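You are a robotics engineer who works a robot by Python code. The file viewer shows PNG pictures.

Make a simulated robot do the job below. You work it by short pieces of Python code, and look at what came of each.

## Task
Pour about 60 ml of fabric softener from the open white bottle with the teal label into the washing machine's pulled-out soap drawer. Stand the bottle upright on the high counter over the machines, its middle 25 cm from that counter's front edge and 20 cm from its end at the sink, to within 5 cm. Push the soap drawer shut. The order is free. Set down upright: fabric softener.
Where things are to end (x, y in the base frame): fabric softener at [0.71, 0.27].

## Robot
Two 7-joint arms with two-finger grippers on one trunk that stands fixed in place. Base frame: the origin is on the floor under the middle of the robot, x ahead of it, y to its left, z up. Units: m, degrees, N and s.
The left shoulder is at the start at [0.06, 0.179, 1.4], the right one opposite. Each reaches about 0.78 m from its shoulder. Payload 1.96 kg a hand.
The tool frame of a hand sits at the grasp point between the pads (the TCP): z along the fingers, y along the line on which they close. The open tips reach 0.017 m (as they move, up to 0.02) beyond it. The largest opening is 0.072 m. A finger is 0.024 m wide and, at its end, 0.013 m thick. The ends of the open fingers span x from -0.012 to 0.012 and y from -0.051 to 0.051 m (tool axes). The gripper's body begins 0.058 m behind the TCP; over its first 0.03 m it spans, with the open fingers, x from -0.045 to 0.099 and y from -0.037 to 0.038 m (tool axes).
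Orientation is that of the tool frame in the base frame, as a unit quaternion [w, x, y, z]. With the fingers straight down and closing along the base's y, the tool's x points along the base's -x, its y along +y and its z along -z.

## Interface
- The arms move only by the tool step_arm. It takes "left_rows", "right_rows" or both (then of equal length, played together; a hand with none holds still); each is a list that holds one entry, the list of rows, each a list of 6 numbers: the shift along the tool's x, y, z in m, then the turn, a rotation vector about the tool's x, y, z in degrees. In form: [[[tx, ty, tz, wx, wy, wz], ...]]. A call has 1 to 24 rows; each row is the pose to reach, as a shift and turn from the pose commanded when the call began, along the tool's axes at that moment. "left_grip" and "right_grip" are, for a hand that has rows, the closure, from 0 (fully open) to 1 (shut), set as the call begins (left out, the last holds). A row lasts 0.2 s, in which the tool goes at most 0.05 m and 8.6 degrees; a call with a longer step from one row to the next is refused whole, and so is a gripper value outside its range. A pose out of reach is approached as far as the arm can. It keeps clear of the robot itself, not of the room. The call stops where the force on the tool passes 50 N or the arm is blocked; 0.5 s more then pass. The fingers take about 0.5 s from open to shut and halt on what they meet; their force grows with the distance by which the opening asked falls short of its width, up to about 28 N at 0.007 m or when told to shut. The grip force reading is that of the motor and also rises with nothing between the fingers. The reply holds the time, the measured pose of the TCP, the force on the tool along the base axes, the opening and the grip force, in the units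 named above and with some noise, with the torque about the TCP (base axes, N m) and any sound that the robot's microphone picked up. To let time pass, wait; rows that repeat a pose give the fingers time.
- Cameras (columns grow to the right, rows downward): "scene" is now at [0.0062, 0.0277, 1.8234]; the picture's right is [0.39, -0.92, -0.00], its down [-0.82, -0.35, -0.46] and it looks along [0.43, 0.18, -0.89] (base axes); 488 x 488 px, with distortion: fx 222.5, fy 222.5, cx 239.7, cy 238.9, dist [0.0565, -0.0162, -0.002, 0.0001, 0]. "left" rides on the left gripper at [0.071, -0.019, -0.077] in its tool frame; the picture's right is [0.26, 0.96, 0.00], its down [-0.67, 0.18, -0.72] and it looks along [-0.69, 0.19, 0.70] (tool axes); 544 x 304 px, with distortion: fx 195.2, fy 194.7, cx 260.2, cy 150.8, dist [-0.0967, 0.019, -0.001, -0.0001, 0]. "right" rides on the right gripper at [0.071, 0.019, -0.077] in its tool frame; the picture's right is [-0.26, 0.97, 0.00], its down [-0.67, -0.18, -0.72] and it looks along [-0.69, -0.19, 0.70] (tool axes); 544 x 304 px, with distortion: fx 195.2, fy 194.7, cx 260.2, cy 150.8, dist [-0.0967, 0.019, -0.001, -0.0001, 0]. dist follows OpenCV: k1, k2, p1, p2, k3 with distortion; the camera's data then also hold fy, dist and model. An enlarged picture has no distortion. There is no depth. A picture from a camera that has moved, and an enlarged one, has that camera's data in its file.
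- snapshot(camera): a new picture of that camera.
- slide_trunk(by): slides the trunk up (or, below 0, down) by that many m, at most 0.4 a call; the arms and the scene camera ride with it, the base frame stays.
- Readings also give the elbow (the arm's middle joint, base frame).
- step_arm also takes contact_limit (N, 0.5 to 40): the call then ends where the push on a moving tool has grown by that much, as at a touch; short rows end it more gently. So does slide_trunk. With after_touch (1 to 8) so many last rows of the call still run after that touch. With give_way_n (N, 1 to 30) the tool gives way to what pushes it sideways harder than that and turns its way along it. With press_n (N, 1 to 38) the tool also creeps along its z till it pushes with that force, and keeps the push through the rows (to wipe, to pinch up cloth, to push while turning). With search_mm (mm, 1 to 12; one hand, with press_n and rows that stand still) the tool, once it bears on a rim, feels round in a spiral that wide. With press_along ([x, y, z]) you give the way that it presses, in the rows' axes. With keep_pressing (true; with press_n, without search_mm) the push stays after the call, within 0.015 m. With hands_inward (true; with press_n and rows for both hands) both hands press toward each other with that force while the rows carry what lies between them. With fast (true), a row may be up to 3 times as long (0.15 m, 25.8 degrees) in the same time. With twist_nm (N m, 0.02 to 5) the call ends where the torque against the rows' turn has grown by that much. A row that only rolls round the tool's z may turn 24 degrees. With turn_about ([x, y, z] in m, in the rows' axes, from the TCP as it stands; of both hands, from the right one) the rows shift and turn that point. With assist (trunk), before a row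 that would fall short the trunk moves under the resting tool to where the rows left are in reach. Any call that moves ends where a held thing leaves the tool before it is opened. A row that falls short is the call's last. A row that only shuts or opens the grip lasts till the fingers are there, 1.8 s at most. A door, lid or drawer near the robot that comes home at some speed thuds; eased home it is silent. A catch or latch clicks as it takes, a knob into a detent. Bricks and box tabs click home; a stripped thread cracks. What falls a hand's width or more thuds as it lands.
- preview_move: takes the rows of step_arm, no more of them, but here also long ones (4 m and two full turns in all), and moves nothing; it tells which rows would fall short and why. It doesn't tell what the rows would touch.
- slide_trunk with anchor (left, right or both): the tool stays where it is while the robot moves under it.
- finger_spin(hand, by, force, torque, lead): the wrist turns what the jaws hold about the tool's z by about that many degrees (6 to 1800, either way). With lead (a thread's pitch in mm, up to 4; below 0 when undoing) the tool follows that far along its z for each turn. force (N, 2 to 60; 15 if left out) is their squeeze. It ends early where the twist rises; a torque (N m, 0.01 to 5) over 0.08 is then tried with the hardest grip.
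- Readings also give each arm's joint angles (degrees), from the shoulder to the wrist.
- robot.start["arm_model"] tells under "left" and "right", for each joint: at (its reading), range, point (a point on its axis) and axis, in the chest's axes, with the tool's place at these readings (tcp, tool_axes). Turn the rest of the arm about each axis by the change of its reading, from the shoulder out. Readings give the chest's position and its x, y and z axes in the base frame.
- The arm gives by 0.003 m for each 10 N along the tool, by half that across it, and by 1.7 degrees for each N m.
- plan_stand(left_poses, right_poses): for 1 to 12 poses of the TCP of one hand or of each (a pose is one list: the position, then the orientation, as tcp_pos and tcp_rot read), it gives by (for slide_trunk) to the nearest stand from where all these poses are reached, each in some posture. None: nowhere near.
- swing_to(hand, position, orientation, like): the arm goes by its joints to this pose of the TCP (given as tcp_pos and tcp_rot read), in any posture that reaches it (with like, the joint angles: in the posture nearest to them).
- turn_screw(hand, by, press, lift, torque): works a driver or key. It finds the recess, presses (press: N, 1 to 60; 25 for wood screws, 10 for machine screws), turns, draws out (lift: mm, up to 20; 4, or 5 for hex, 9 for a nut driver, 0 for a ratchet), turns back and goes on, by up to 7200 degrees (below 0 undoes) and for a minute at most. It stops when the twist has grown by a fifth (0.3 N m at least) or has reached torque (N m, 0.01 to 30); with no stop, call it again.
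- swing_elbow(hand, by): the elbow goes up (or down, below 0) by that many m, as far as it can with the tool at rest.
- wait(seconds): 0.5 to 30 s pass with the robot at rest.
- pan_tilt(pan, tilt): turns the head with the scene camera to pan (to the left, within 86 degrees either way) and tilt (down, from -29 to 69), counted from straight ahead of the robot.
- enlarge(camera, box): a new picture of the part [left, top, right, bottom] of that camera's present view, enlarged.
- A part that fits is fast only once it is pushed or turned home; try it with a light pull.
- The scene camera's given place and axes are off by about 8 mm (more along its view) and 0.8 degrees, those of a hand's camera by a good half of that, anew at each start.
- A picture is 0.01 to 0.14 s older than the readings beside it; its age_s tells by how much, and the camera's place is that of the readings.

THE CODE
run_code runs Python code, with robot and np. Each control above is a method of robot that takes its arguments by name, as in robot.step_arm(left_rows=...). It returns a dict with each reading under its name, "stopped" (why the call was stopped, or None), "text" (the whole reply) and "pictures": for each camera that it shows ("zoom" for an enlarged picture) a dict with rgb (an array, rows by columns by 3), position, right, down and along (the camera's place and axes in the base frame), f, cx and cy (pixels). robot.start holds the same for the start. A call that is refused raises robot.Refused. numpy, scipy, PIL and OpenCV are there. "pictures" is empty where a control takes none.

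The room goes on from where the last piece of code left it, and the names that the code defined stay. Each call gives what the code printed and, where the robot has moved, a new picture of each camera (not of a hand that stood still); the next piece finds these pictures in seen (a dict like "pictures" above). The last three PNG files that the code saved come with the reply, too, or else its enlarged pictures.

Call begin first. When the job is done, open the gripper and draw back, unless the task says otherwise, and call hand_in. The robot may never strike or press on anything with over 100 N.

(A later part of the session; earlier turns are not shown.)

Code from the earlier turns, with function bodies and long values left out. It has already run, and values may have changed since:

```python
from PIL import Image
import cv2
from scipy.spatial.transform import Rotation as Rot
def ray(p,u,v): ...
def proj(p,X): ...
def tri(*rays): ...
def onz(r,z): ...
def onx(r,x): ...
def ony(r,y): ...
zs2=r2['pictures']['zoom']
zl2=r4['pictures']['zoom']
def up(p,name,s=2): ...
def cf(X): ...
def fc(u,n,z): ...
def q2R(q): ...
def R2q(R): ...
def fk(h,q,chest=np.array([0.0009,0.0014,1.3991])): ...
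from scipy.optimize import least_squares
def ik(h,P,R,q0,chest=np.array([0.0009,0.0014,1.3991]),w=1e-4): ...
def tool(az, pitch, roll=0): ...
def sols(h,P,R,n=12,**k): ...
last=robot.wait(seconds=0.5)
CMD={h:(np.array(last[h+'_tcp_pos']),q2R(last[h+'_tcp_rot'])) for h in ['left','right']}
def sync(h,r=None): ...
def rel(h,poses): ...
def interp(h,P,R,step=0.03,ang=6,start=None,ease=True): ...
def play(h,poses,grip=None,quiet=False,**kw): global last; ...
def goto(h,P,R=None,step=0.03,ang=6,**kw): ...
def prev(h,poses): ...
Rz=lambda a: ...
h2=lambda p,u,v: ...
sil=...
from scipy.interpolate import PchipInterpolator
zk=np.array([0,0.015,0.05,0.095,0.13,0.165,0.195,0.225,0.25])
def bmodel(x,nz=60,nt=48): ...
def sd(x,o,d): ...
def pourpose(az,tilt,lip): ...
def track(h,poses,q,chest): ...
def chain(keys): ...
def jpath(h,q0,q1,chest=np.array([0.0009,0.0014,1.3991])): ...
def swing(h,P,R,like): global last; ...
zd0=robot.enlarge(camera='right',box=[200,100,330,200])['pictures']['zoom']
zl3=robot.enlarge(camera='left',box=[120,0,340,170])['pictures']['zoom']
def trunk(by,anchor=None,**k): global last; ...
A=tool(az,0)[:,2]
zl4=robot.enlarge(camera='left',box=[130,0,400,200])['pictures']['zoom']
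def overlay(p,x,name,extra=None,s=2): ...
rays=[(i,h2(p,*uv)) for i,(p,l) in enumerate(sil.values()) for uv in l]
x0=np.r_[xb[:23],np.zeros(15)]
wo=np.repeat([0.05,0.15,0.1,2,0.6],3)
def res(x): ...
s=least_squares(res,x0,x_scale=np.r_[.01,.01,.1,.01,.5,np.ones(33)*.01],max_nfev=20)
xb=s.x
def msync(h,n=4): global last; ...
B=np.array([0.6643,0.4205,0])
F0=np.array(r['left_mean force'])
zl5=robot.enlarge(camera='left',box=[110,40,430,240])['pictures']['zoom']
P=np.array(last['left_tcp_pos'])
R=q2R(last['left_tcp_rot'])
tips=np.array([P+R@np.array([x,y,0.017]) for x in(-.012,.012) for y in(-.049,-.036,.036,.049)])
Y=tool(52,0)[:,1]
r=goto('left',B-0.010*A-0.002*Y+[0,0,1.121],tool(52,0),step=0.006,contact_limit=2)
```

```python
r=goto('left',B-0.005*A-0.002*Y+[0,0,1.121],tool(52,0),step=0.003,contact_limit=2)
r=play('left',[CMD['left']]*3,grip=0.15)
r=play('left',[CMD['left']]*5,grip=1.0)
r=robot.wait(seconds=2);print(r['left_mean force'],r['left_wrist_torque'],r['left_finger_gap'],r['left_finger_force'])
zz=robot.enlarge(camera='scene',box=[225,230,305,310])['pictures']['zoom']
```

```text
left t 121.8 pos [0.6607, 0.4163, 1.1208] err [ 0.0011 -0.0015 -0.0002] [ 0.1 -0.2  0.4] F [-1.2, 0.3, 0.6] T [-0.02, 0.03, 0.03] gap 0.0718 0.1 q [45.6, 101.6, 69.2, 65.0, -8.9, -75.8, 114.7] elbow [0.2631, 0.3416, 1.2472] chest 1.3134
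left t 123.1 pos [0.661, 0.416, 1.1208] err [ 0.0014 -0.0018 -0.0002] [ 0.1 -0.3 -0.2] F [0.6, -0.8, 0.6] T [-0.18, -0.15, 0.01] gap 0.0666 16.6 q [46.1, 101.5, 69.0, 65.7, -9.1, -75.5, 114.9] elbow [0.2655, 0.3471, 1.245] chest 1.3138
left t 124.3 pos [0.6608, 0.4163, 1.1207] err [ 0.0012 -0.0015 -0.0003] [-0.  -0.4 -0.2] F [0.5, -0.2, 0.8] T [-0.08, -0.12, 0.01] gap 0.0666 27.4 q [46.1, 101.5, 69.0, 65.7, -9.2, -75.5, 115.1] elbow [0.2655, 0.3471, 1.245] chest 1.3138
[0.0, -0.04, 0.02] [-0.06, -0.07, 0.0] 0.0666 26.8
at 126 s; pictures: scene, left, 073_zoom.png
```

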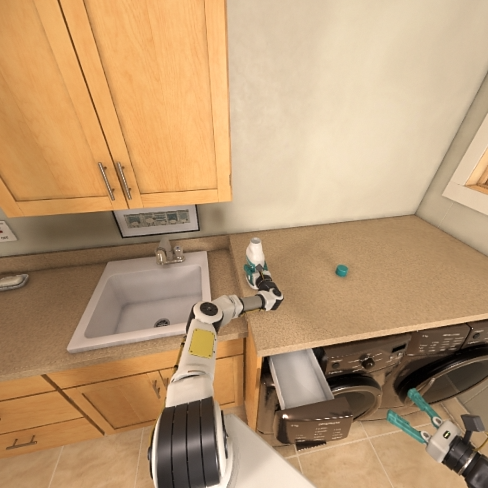

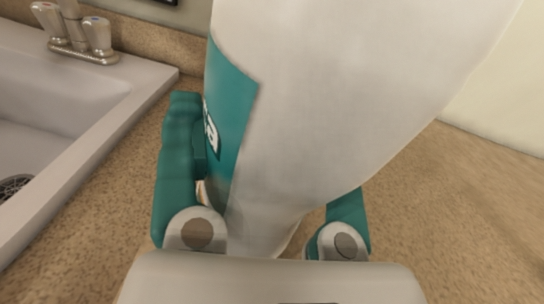

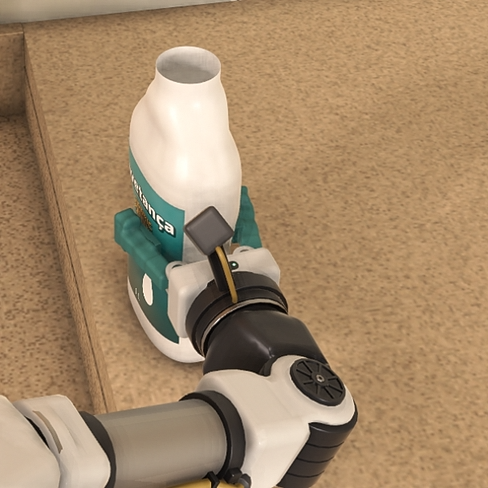

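```python
GR=(CMD['left'][0].copy(),CMD['left'][1].copy());img_g=seen['left']['rgb'].copy()
r=goto('left',GR[0]+[0,0,0.04],step=0.01)
r=robot.wait(seconds=1)
r=robot.wait(seconds=20);print(r['left_mean force'],r['left_wrist_torque'],r['left_finger_gap'],r['left_tcp_pos'])
def torq(n=12):
    return np.mean([robot.wait(seconds=0.5)['left_wrist_torque'] for i in range(n)],0)
T=torq();print(T,CMD['left'][1].T@T)
zz=robot.enlarge(camera='scene',box=[225,220,305,300])['pictures']['zoom']
```

```text
left t 128.6 pos [0.6617, 0.4169, 1.1605] err [ 0.0021 -0.0009 -0.0005] [ 0.  -0.3 -0.3] F [-0.4, 0.2, -5.5] T [-0.04, 0.02, 0.01] gap 0.0666 26.8 q [48.8, 97.1, 71.2, 71.5, -6.1, -76.8, 110.9] elbow [0.2615, 0.3553, 1.2676] chest 1.3138
[0.01, 0.05, -6.02] [0.01, 0.0, 0.04] 0.0666 [0.6617, 0.4168, 1.1605]
[-0.02    0.0017  0.0008] [ 0.0008 -0.0168 -0.011 ]
at 156 s; pictures: scene, left, 090_zoom.png
```

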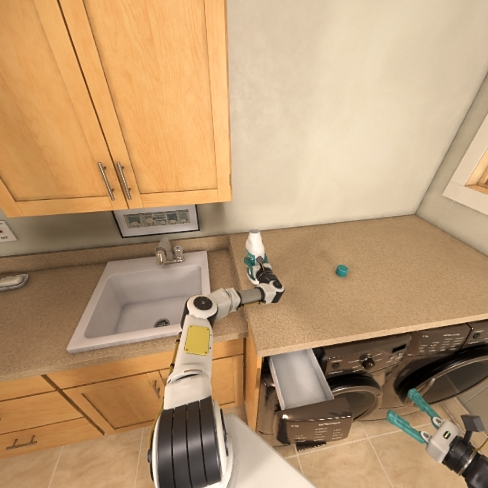

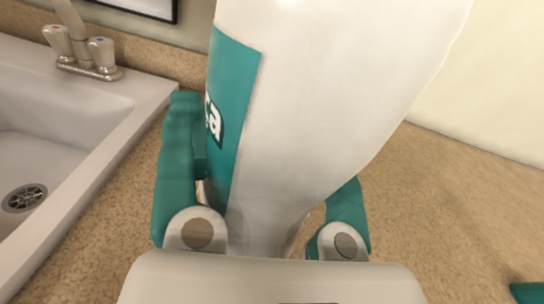

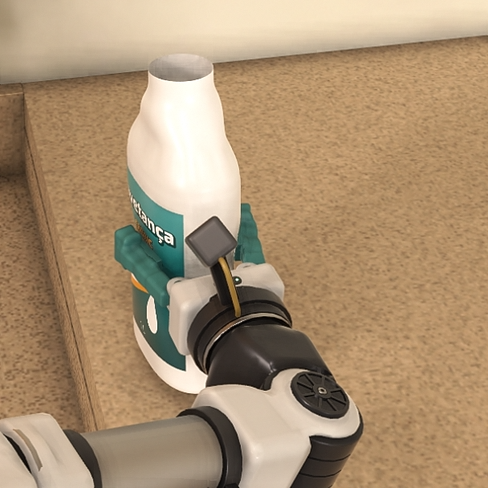

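```python
a=robot.snapshot(camera='left')['pictures']['left'];robot.wait(seconds=10);b=robot.snapshot(camera='left')['pictures']['left']
Image.fromarray(np.vstack([cv2.resize(i[:,100:500],None,fx=1.5,fy=1.5) for i in (img_g,a['rgb'],b['rgb'])])).save('a.png')
zz2=robot.enlarge(camera='scene',box=[225,220,305,300])['pictures']['zoom'];up(zz2,'b.png')
P,R=CMD['left']
o,d=ray(zz2,181,68)
for L in [0.14,0.145,0.15]:
    # point on ray at distance L from TCP
    bq=d@(o-P);c=(o-P)@(o-P)-L*L;t=-bq-np.sqrt(max(0,bq*bq-c));t2=-bq+np.sqrt(max(0,bq*bq-c));print(L,R.T@(o+t*d-P),R.T@(o+t2*d-P))
print(proj(zz2,[P+R@np.array([0.142,0,z]) for z in (0.005,0.015,0.025)]))
```

```text
0.14 [ 0.1396 -0.0094  0.0053] [0.0579 0.0367 0.1221]
0.145 [ 0.1445 -0.0122 -0.0017] [0.053  0.0394 0.1291]
0.15 [ 0.149  -0.0147 -0.0082] [0.0484 0.042  0.1356]
[[195.077   62.744 ]
 [189.6229  54.7127]
 [184.2649  46.8229]]
at 166 s; pictures: scene, a.png, b.png
```

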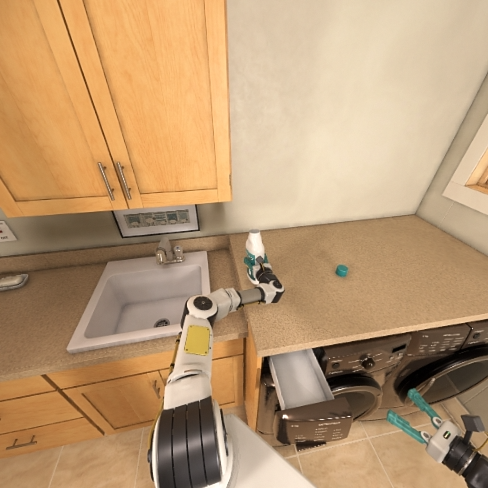

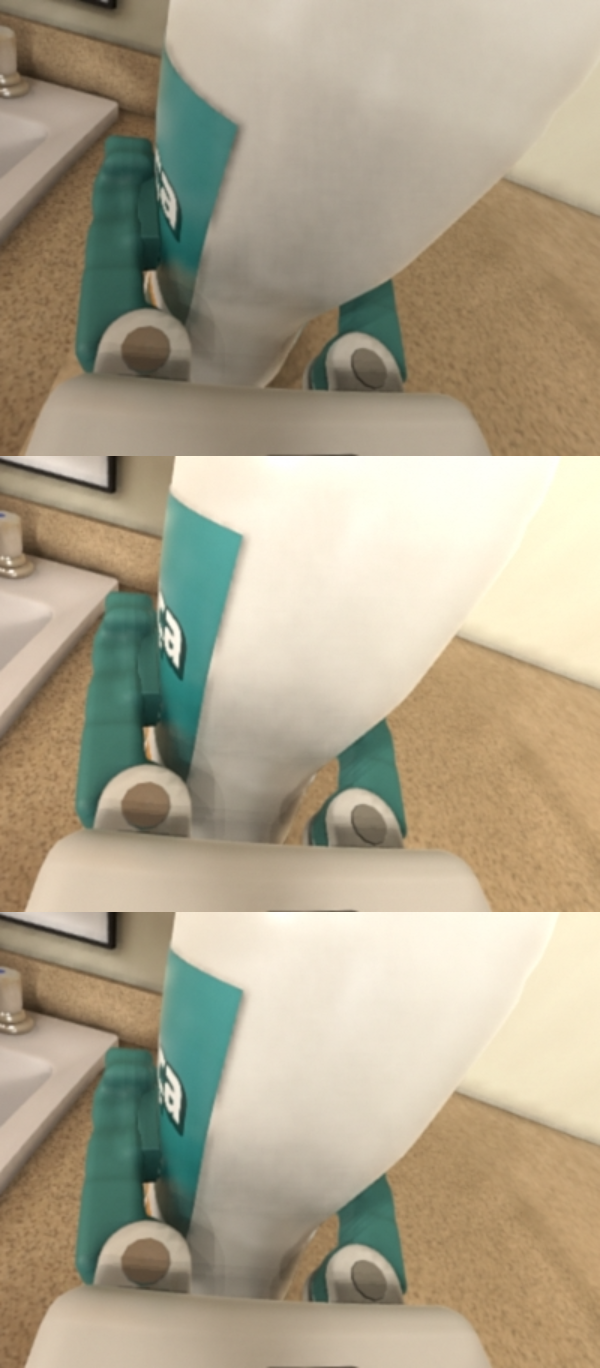

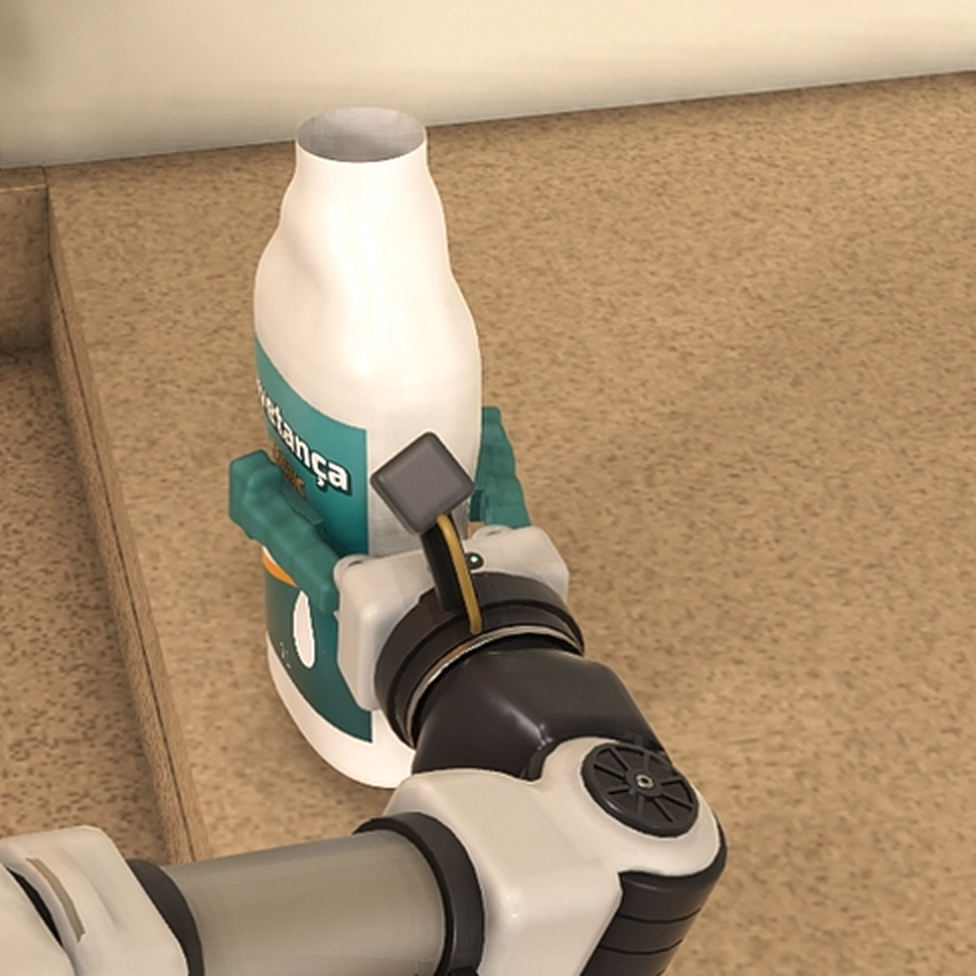

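```python
P1=GR[0]+[0,0,0.05]
ims=[b['rgb']]
for pit in [10,0,-8,0]:
    r=goto('left',P1,tool(52,pit),step=0.01,ang=2,quiet=True)
    T=torq(8);print(pit,CMD['left'][1].T@T,r['left_finger_gap'])
    ims.append(robot.snapshot(camera='left')['pictures']['left']['rgb'])
Image.fromarray(np.hstack([i[:,150:450] for i in ims])).save('a.png')
```

```text
10 [-0.0049  0.0356 -0.0063] 0.0666
0 [ 0.0013 -0.0173  0.0039] 0.0664
-8 [ 0.0004 -0.0547 -0.003 ] 0.0664
0 [-0.0113 -0.0226 -0.0097] 0.0664
at 189 s; pictures: scene, left, a.png
```

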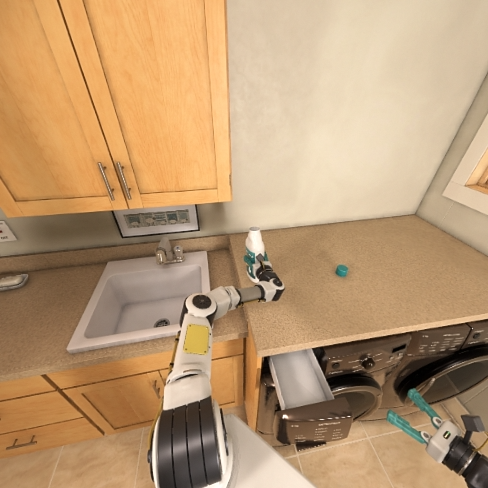

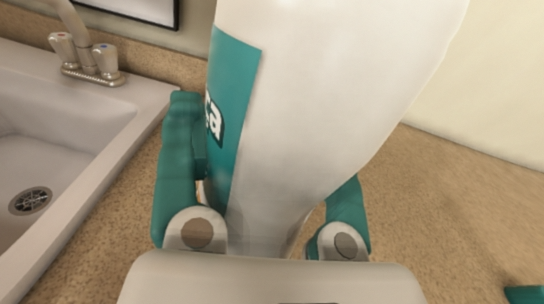

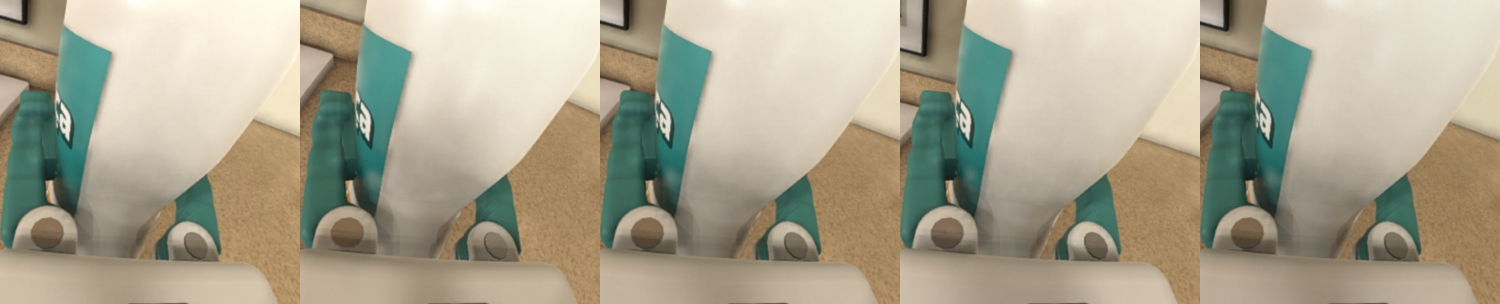

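```python
xm=xb.copy();xm[12]=0.024;xm[13]=0.0215;xm[21]=0.023;xm[22]=0.0215
g=np.mgrid[-0.06:0.06:0.002,-0.035:0.035:0.002,0.001:0.242:0.002].reshape(3,-1).T+[0.0003,0.0003,0]
Aa=PchipInterpolator(zk,xm[5:14])(g[:,2])-0.001;Bb=PchipInterpolator(zk,xm[14:23])(g[:,2])-0.001;ee=np.interp(g[:,2],[0,.19,.23],[xm[4],xm[4],2])
vox=g[(np.abs(g[:,0]/Aa)**ee+np.abs(g[:,1]/Bb)**ee)<1];dv=8e-3
print('cap',len(vox)*dv)
for th in [0,20,40,50,60,65,70,75,80,85,90]:
    t=np.radians(th);out=[]
    for ax in (0,1):
        hh=vox[:,2]*np.cos(t)-vox[:,ax]*np.sin(t);hl=0.242*np.cos(t)-0.0205*np.sin(t)
        out.append((hh<hl).sum()*dv)
        idx=np.argsort(hh)[:int(550/dv)];c=(vox[idx].mean(0)*550+np.array([0,0,.11])*60)/610
        out.append(round(6*((c[2]-0.1)*np.sin(t)+c[ax]*np.cos(t)),3))
    print(th,np.round(out,3))
```

```text
cap 1167.952
0 [1167.952    0.    1167.952    0.   ]
20 [1157.36    -0.087 1157.344   -0.094]
40 [1137.304   -0.152 1140.752   -0.173]
50 [1101.864   -0.165 1124.248   -0.202]
60 [1034.008   -0.153 1079.592   -0.216]
65 [ 983.824   -0.136 1036.16    -0.213]
70 [908.352  -0.114 970.384  -0.199]
75 [774.032  -0.089 867.176  -0.167]
80 [614.784  -0.059 654.128  -0.118]
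85 [456.48   -0.021 390.392  -0.051]
90 [290.864   0.014 145.904   0.012]
at 189 s; pictures: none, as the robot has not moved
```

```python
pp=interp('left',[0.57,0.27,1.175],tool(25,0),0.02,4)
prev('left',pp)
r=play('left',pp)
cl=CMD['left']
trunk(0.115,anchor='left')
print(cl[0],CMD['left'][0])
CMD['left']=msync('left')
LIP=np.array([0.139,0,0.036])
keys=[CMD['left'],(np.array([0.46,0.19,1.165]),tool(-10,10)),pourpose(-40,35,fc(0.13,-0.08,1.19)),pourpose(-40,60,fc(0.13,-0.08,1.07)),pourpose(-40,85,fc(0.13,-0.08,1.01))]
path,ix=chain(keys)
prev('left',path)
chest=np.array(last['chest position'])
o=track('left',path,np.array(last['left_joint angles']),chest)
for i in ix: print('    ',path[i][0],cf(path[i][0]),o[i][0].round(),o[i][3].round(2),round(o[i][1],3))
```

```text
every row is in reach
left t 191.9 pos [0.57, 0.2687, 1.1745] err [ 0.     -0.0013 -0.0005] [ 0.1 -0.1 -0.3] F [-0.4, 0.4, -6.4] T [0.03, 0.03, 0.01] gap 0.0664 26.3 q [64.3, 90.2, 65.6, 117.2, -15.7, -80.9, 111.8] elbow [0.2089, 0.4074, 1.2986] chest 1.3111
None [0.0029, -0.0006, 1.4277] [0.5704, 0.2684, 1.174] [0.4213, -0.1496, 1.2553] [57.9, 102.4, 53.8, 102.0, -28.4, -81.1, 121.8]
[0.57  0.27  1.175] [0.5704 0.2684 1.174 ]
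every row is in reach
     [0.46  0.19  1.165] [0.0863 0.0184 1.165 ] [ 69.  86.  38. 128. -47. -61. 132.] [0.18 0.42 1.42] 0.0
     [0.3377 0.1597 1.0968] [ 0.0212 -0.0895  1.0968] [ 66.  74.  24. 136. -62. -36. 137.] [0.18 0.42 1.47] 0.0
     [0.3154 0.1785 1.0317] [-0.0079 -0.0921  1.0317] [ 44.  71.  17. 132. -28. -31. 125.] [0.26 0.36 1.49] 0.0
     [0.3129 0.1805 1.0337] [-0.0111 -0.0923  1.0337] [ 11.  60.   6. 129.   7. -12. 126.] [0.31 0.22 1.53] 0.0
at 196 s; pictures: scene, right, left
```

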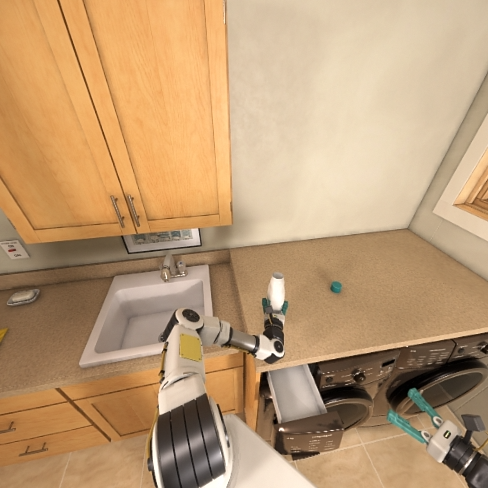

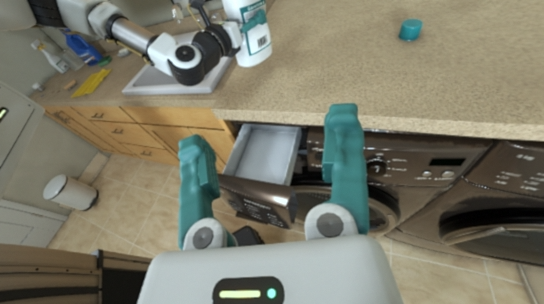

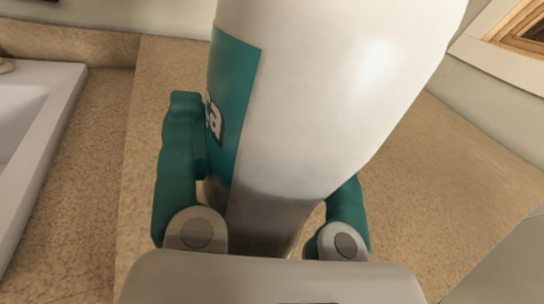

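```python
pp=interp('right',[0.44,-0.13,1.16],tool(72,0),0.02,4);prev('right',pp)
r=play('right',pp)
k1=(np.array([0.46,0.19,1.17]),tool(-10,8));k2=pourpose(-40,25,fc(0.13,-0.08,1.27));print(k2[0],cf(k2[0]))
pp=interp('left',*k1,0.02,4)+interp('left',*k2,0.02,4,start=k1)
t=robot.preview_move(left_rows=[rel('left',pp[1::2][:24])])['text'];print(t)
if 'short' not in t: r=play('left',pp)
robot.pan_tilt(pan=15,tilt=55)
```

```text
every row is in reach
right t 198.4 pos [0.4399, -0.1281, 1.1583] err [-0.0001  0.0019 -0.0017] [ 0.1  0.2 -0.1] F [0.1, 0.6, -0.2] T [-0.02, -0.02, -0.01] gap 0.072 0.1 q [72.9, 100.0, 49.8, 98.0, 19.9, 50.5, 38.4] elbow [0.1628, -0.4218, 1.3546] chest 1.4278
[0.3514 0.1482 1.1592] [ 0.039  -0.088   1.1592]
every row is in reach
left t 205.0 pos [0.3537, 0.1504, 1.1605] err [0.0023 0.0022 0.0013] [ 0.2  0.1 -0.1] F [1.7, 0.1, -6.3] T [-0.03, -0.08, 0.0] gap 0.0664 26.2 q [70.8, 67.5, 29.2, 141.5, -69.9, -40.4, 144.4] elbow [0.1636, 0.4175, 1.5024] chest 1.4284
at 206 s; pictures: scene, right, left
```

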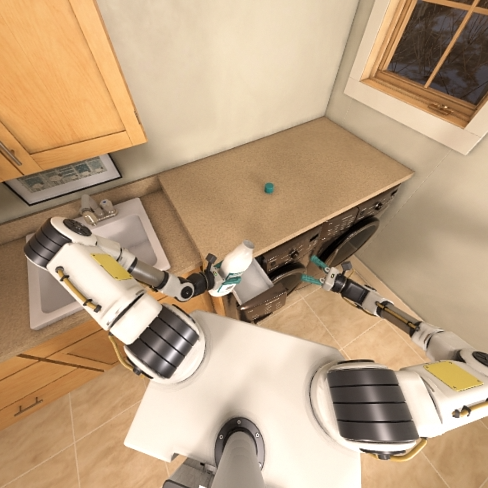

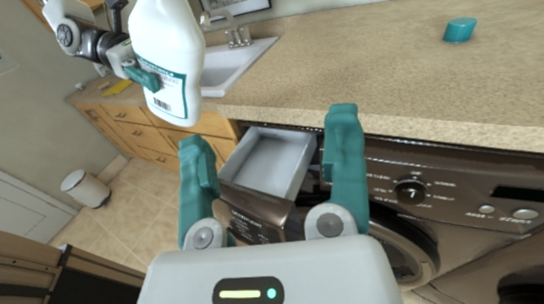

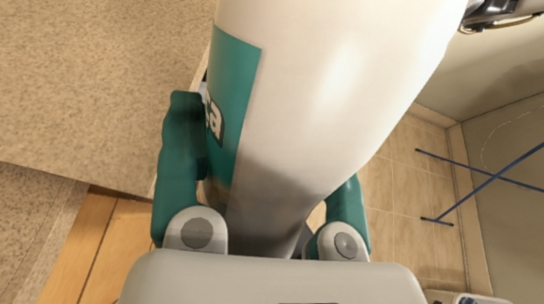

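```python
k=pourpose(-40,50,fc(0.13,-0.08,1.16));print(cf(k[0]))
r=goto('left',*k,step=0.015,ang=2.5)
T=torq(10);print(CMD['left'][1].T@T)
zA=robot.enlarge(camera='scene',box=[205,235,305,335])['pictures']['zoom']
zB=robot.enlarge(camera='right',box=[90,0,400,215])['pictures']['zoom']
up(zA,'a.png');up(zB,'b.png')
```

```text
[ 0.0009 -0.0913  1.0982]
left t 209.5 pos [0.3225, 0.1737, 1.0972] err [ 0.0004  0.0009 -0.001 ] [-0.   0.2  0.3] F [0.7, -0.5, -5.7] T [-0.12, -0.08, -0.05] gap 0.0664 25.8 q [55.6, 61.4, 22.5, 141.4, -41.3, -31.4, 132.7] elbow [0.2122, 0.379, 1.5314] chest 1.4284
[ 0.0032  0.1234 -0.0052]
at 215 s; pictures: scene, left, a.png, b.png
```

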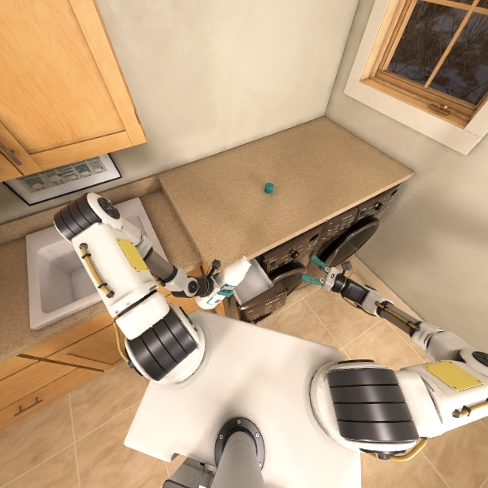

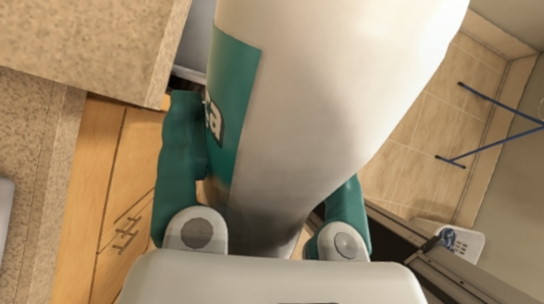

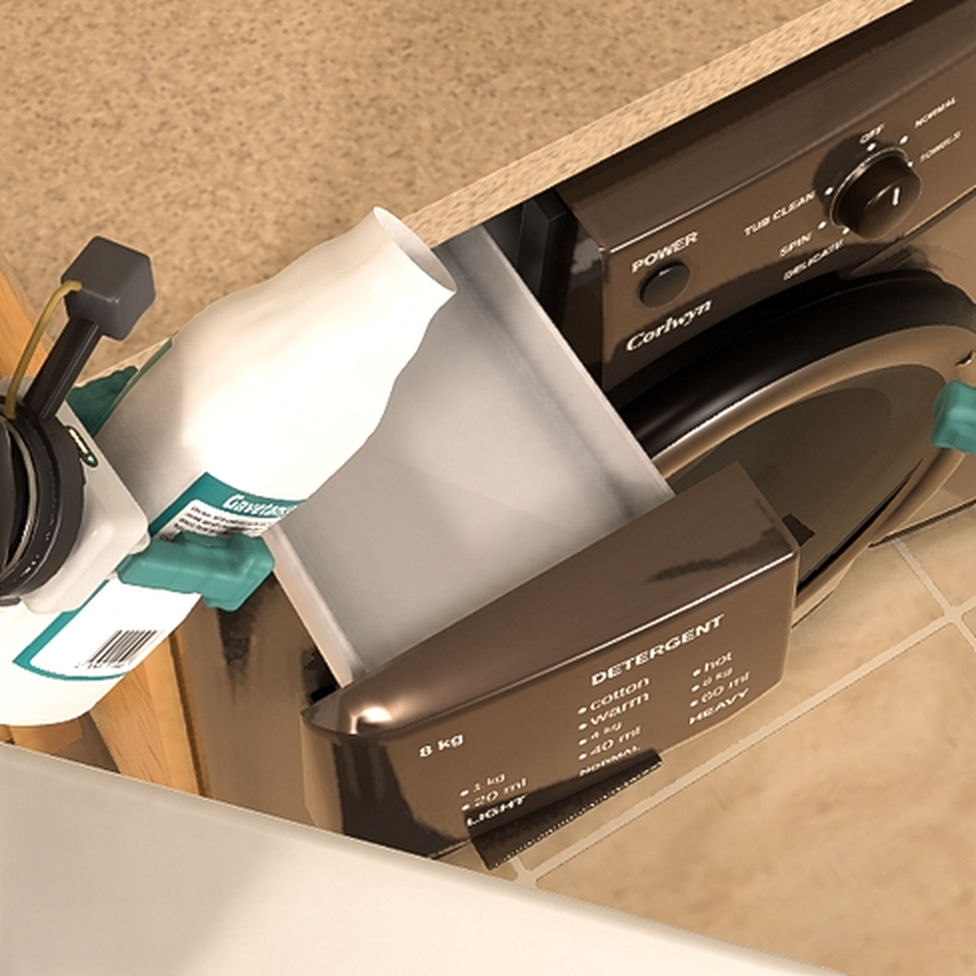

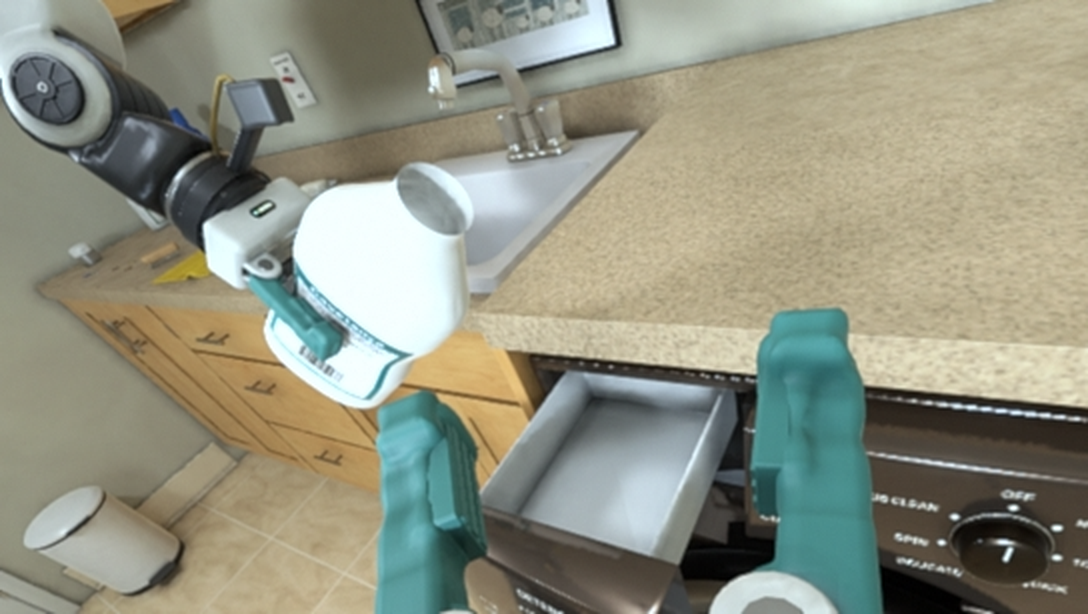

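```python
P,R=np.array(last['left_tcp_pos']),q2R(last['left_tcp_rot'])
M,e=tri(h2(zA,415,249),h2(zB,435,199));print('mouth',cf(M),R.T@(M-P),e)
M,e=tri(h2(zA,738,463),h2(zB,678,566));print('panel rr',cf(M),e)
print('counter corner',cf(tri(h2(zB,478,312),ray(zl2,390,121),ray(zs2,45,181))[0]))
for z in [0.92,0.93,0.94]:
    print(z,'R rim',cf(onz(h2(zA,674,495),z)),cf(onz(h2(zA,482,226),z)),cf(onz(h2(zB,655,555),z)),cf(onz(h2(zB,727,392),z)))
    print(z,'L rim',cf(onz(h2(zA,358,678),z)),cf(onz(h2(zA,272,530),z)),cf(onz(h2(zB,482,490),z)),cf(onz(h2(zB,566,373),z)))
print('back-left floor corner',tri(h2(zB,592,398),ray(zd0,221,69)),cf(tri(h2(zB,592,398),ray(zd0,221,69))[0]))
```

```text
mouth [ 0.1197 -0.0773  1.1497] [ 0.1257 -0.0019  0.0364] [0.0006, 0.0006]
panel rr [ 0.2553 -0.1478  0.9411] [0.0002, 0.0002]
counter corner [0.0046 0.0054 1.0072]
0.92 R rim [ 0.2287 -0.1401  0.92  ] [0.2277 0.025  0.92  ] [ 0.2304 -0.135   0.92  ] [0.2318 0.0333 0.92  ]
0.92 L rim [ 0.0596 -0.1414  0.92  ] [ 0.06   -0.0627  0.92  ] [ 0.0611 -0.123   0.92  ] [0.0627 0.0332 0.92  ]
0.93 R rim [ 0.2251 -0.143   0.93  ] [0.2242 0.0203 0.93  ] [ 0.2343 -0.1397  0.93  ] [0.2355 0.0232 0.93  ]
0.93 L rim [ 0.0579 -0.1443  0.93  ] [ 0.0582 -0.0665  0.93  ] [ 0.0704 -0.1281  0.93  ] [0.0719 0.023  0.93  ]
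0.94 R rim [ 0.2216 -0.1459  0.94  ] [0.2207 0.0157 0.94  ] [ 0.2381 -0.1444  0.94  ] [0.2393 0.0131 0.94  ]
0.94 L rim [ 0.0561 -0.1472  0.94  ] [ 0.0564 -0.0702  0.94  ] [ 0.0797 -0.1332  0.94  ] [0.0811 0.0129 0.94  ]
back-left floor corner (array([0.4738, 0.2643, 0.8351]), [0.0006, 0.0006]) [0.0435 0.0807 0.8351]
at 215 s; pictures: none, as the robot has not moved
```

```python
def PP(t):
    z=np.interp(t,[50,60,70,76,100],[1.10,1.065,1.03,1.012,1.005])
    return pourpose(-40,t,fc(0.135,-0.078,z))
r=goto('left',*PP(60),step=0.012,ang=2)
def weigh(n=2,sec=30):
    global last
    robot.wait(seconds=1);W=[]
    for i in range(n):
        last=robot.wait(seconds=sec);W.append(last['left_mean force'])
    print('weigh',W);return -np.mean(W,0)[2]
W0=weigh(3);print(W0)
zA=robot.enlarge(camera='scene',box=[205,235,305,335])['pictures']['zoom']
zB=robot.enlarge(camera='right',box=[150,70,370,200])['pictures']['zoom'];up(zB,'b.png');up(zA,'a.png',1)
```

```text
left t 216.8 pos [0.3209, 0.1773, 1.0268] err [0.0006 0.001  0.0001] [0.2 0.2 0.2] F [-0.7, -0.5, -6.0] T [-0.05, -0.07, 0.03] gap 0.0664 26.3 q [41.5, 71.6, 15.8, 130.2, -27.7, -31.2, 127.8] elbow [0.2672, 0.3458, 1.4861] chest 1.431
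weigh [[0.08, -0.01, -6.04], [-0.04, 0.01, -5.95], [0.02, -0.02, -5.97]]
5.986666666666667
at 308 s; pictures: scene, left, b.png, a.png
```

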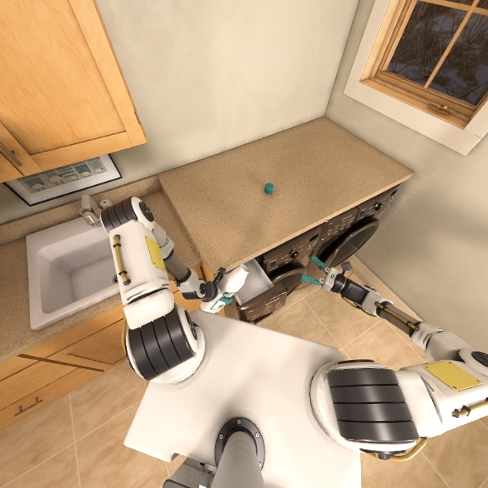

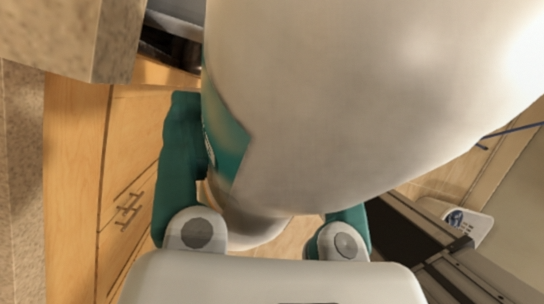

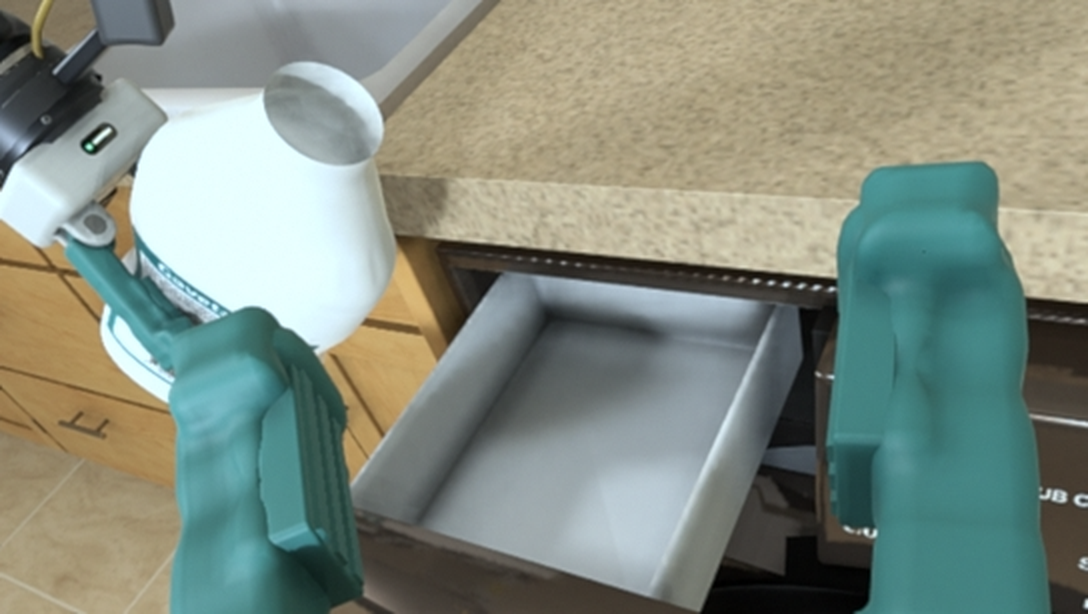

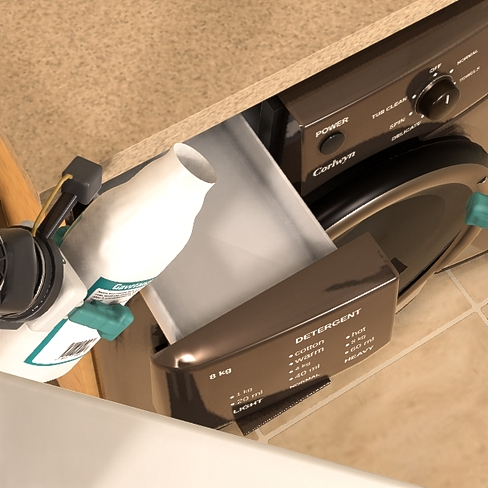

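```python
P,R=np.array(last['left_tcp_pos']),q2R(last['left_tcp_rot'])
M,e=tri(ray(zA,194,163),h2(zB,323,113));m=R.T@(M-P);print('mouth',cf(M),m,e,np.degrees(np.arctan2(m[2],m[0])))
a=robot.snapshot(camera='left')['pictures']['left']['rgb']
T=torq(20);print(R.T@T)
robot.wait(seconds=10)
b=robot.snapshot(camera='left')['pictures']['left']['rgb']
Image.fromarray(np.vstack([cv2.resize(i[:,100:544],None,fx=1.5,fy=1.5) for i in (a,b)])).save('a.png')
zC=robot.enlarge(camera='right',box=[110,40,270,170])['pictures']['zoom'];up(zC,'b.png')
zD=robot.enlarge(camera='scene',box=[195,255,260,320])['pictures']['zoom'];up(zD,'c.png')
print(robot.wait(seconds=.5)['left_finger_gap'])
```

```text
mouth [ 0.1099 -0.0762  1.0979] [ 0.1343 -0.0019 -0.0058] [0.0006, 0.0006] -2.453073077380582
[-0.0096  0.0841 -0.0009]
0.0655
at 328 s; pictures: scene, a.png, b.png, c.png
```

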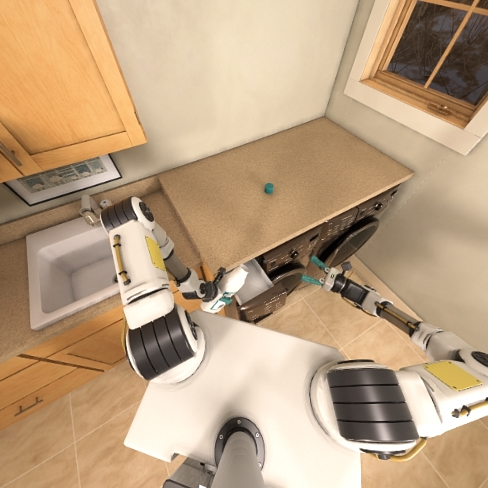

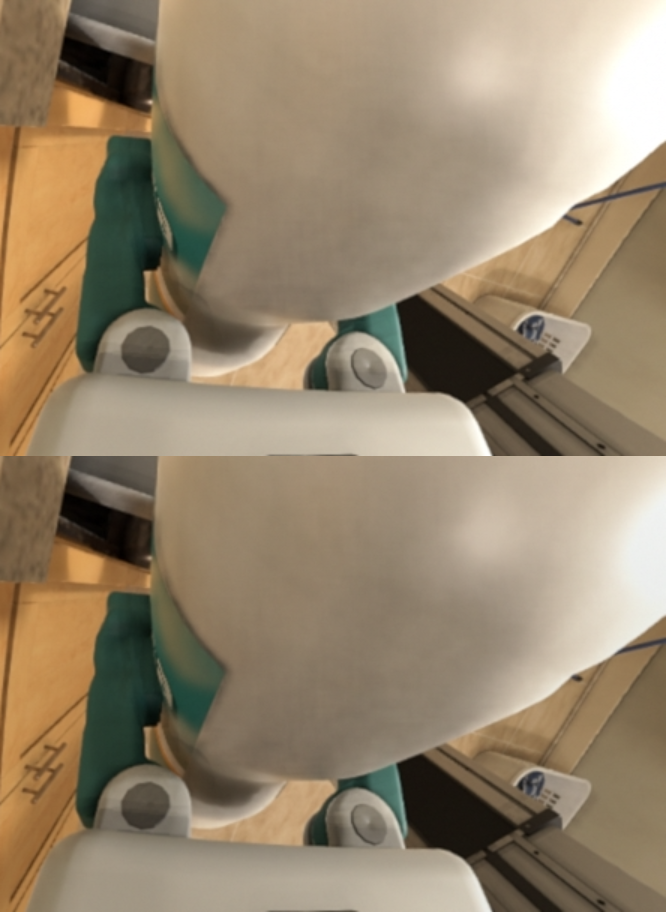

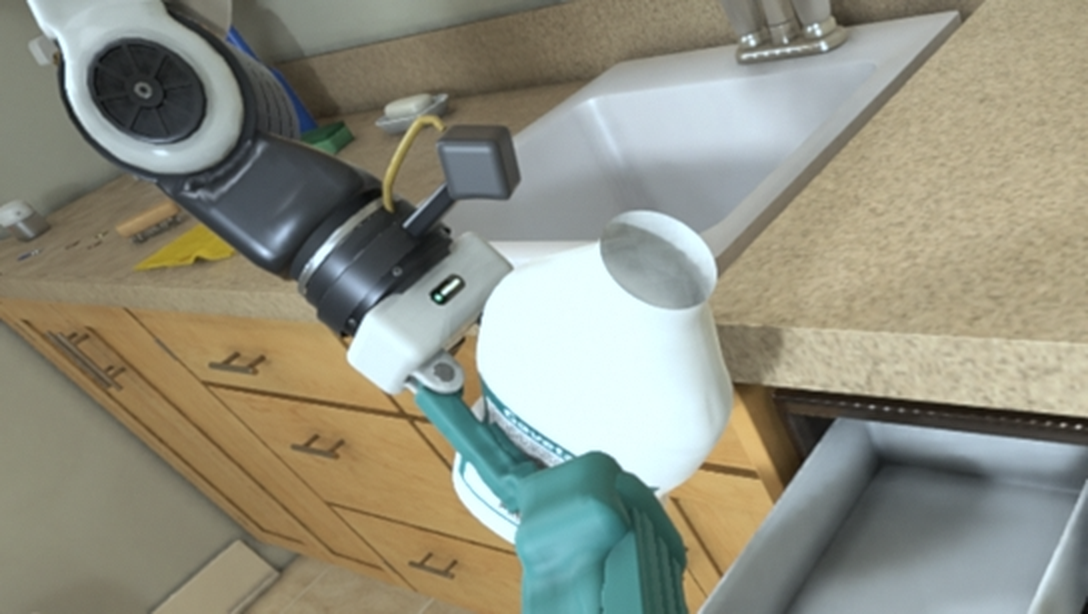

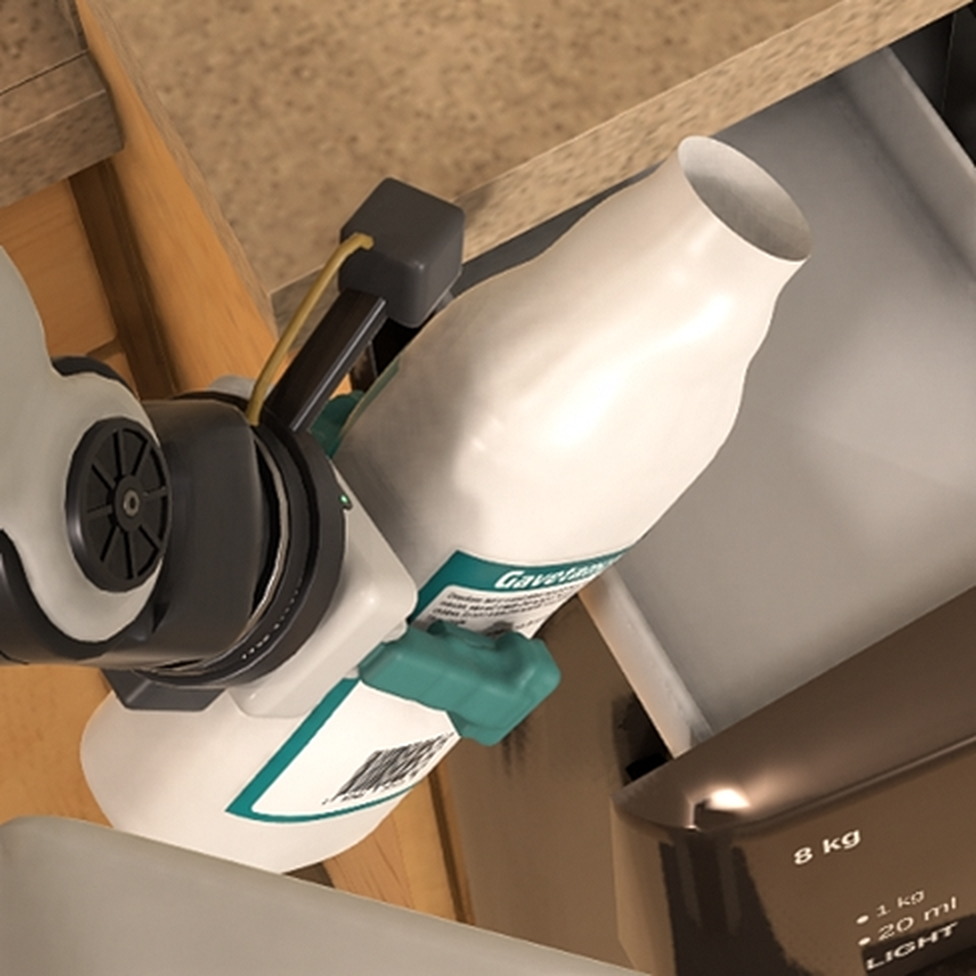

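```python
LIP=np.array([0.146,0,-0.010])
def PP(t):
    z=np.interp(t-13,[45,60,70,76,100],[1.115,1.068,1.035,1.018,1.01])
    return pourpose(-40,t,fc(0.135,-0.078,z))
prev('left',[PP(t) for t in np.arange(62,110,2)])
print(cf(PP(78)[0]),cf(PP(95)[0]))
r=play('left',interp('left',*PP(78),0.012,2.5))
print(CMD['left'][1].T@torq(6))
zA=robot.enlarge(camera='scene',box=[205,235,305,335])['pictures']['zoom']
zB=robot.enlarge(camera='right',box=[150,70,370,200])['pictures']['zoom'];up(zB,'b.png');up(zA,'a.png',1)
```

```text
every row is in reach
[-0.0052 -0.0903  1.0114] [-0.0108 -0.0908  1.0188]
left t 331.0 pos [0.3186, 0.1785, 1.0117] err [0.0001 0.0007 0.0003] [ 0.3 -0.1  0.3] F [0.2, 0.6, -5.0] T [-0.04, 0.01, 0.0] gap 0.0648 27.4 q [18.9, 66.9, 9.4, 126.3, -3.1, -20.1, 127.4] elbow [0.309, 0.259, 1.5047] chest 1.4309
[-0.0059  0.0256  0.0056]
at 334 s; pictures: scene, right, left, b.png, a.png
```

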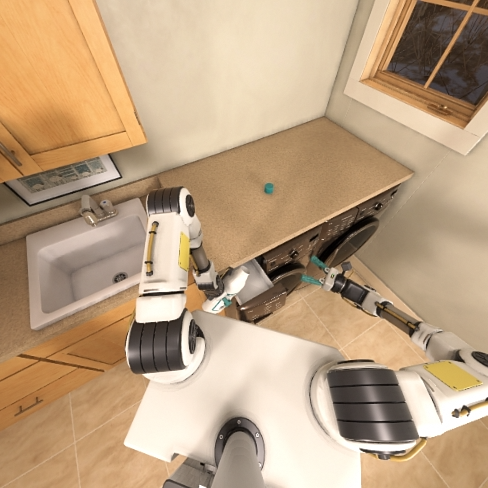

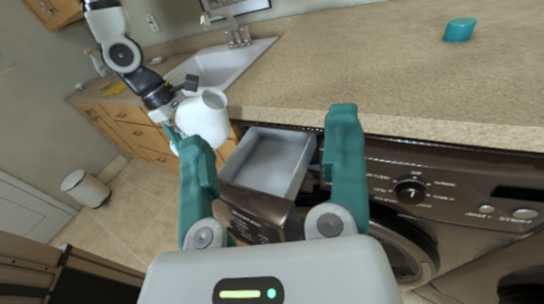

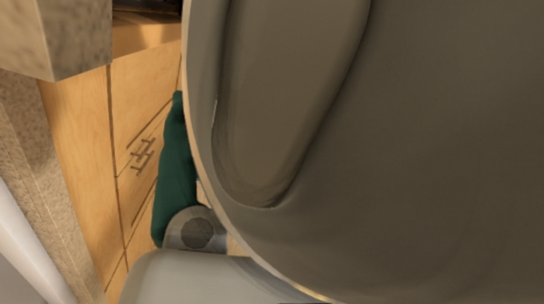

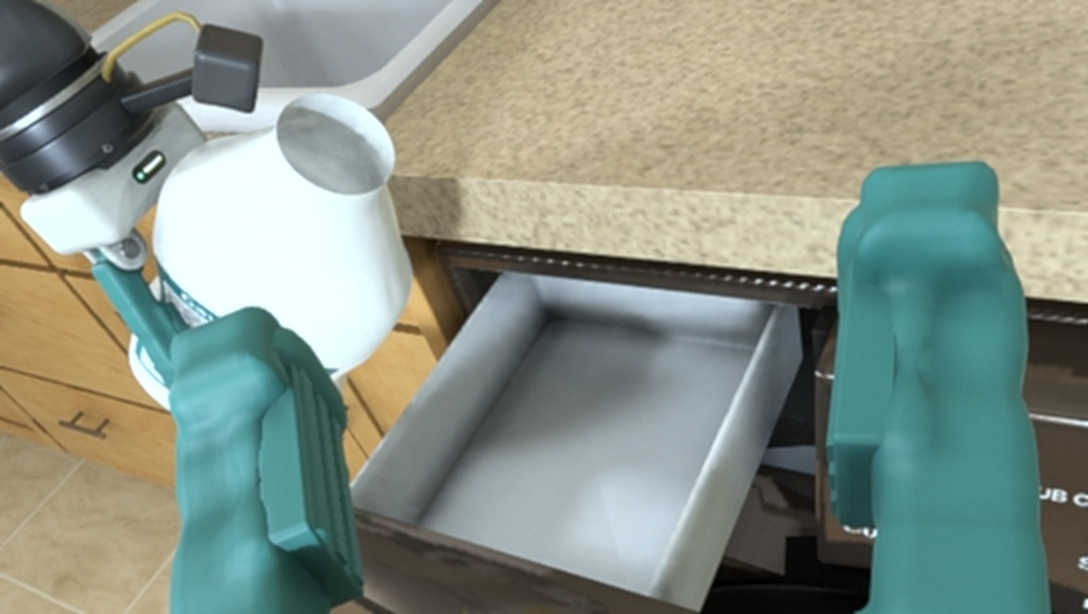

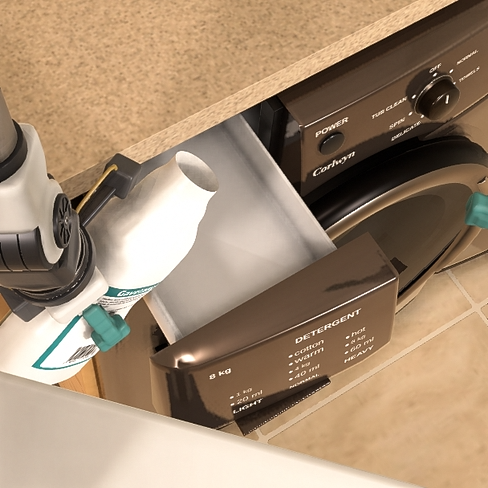

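```python
P,R=np.array(last['left_tcp_pos']),q2R(last['left_tcp_rot'])
M,e=tri(ray(zA,197,171),h2(zB,336,143));m=R.T@(M-P);print('mouth',cf(M),m,e,np.degrees(np.arctan2(m[2],m[0])))
zC=robot.enlarge(camera='right',box=[120,55,260,165])['pictures']['zoom'];up(zC,'b.png')
zD=robot.enlarge(camera='scene',box=[195,255,260,320])['pictures']['zoom'];up(zD,'c.png')
```

```text
mouth [ 0.1117 -0.0787  1.0869] [ 0.1307 -0.0005 -0.0494] [0.0006, 0.0006] -20.698538952435577
at 334 s; pictures: b.png, c.png
```

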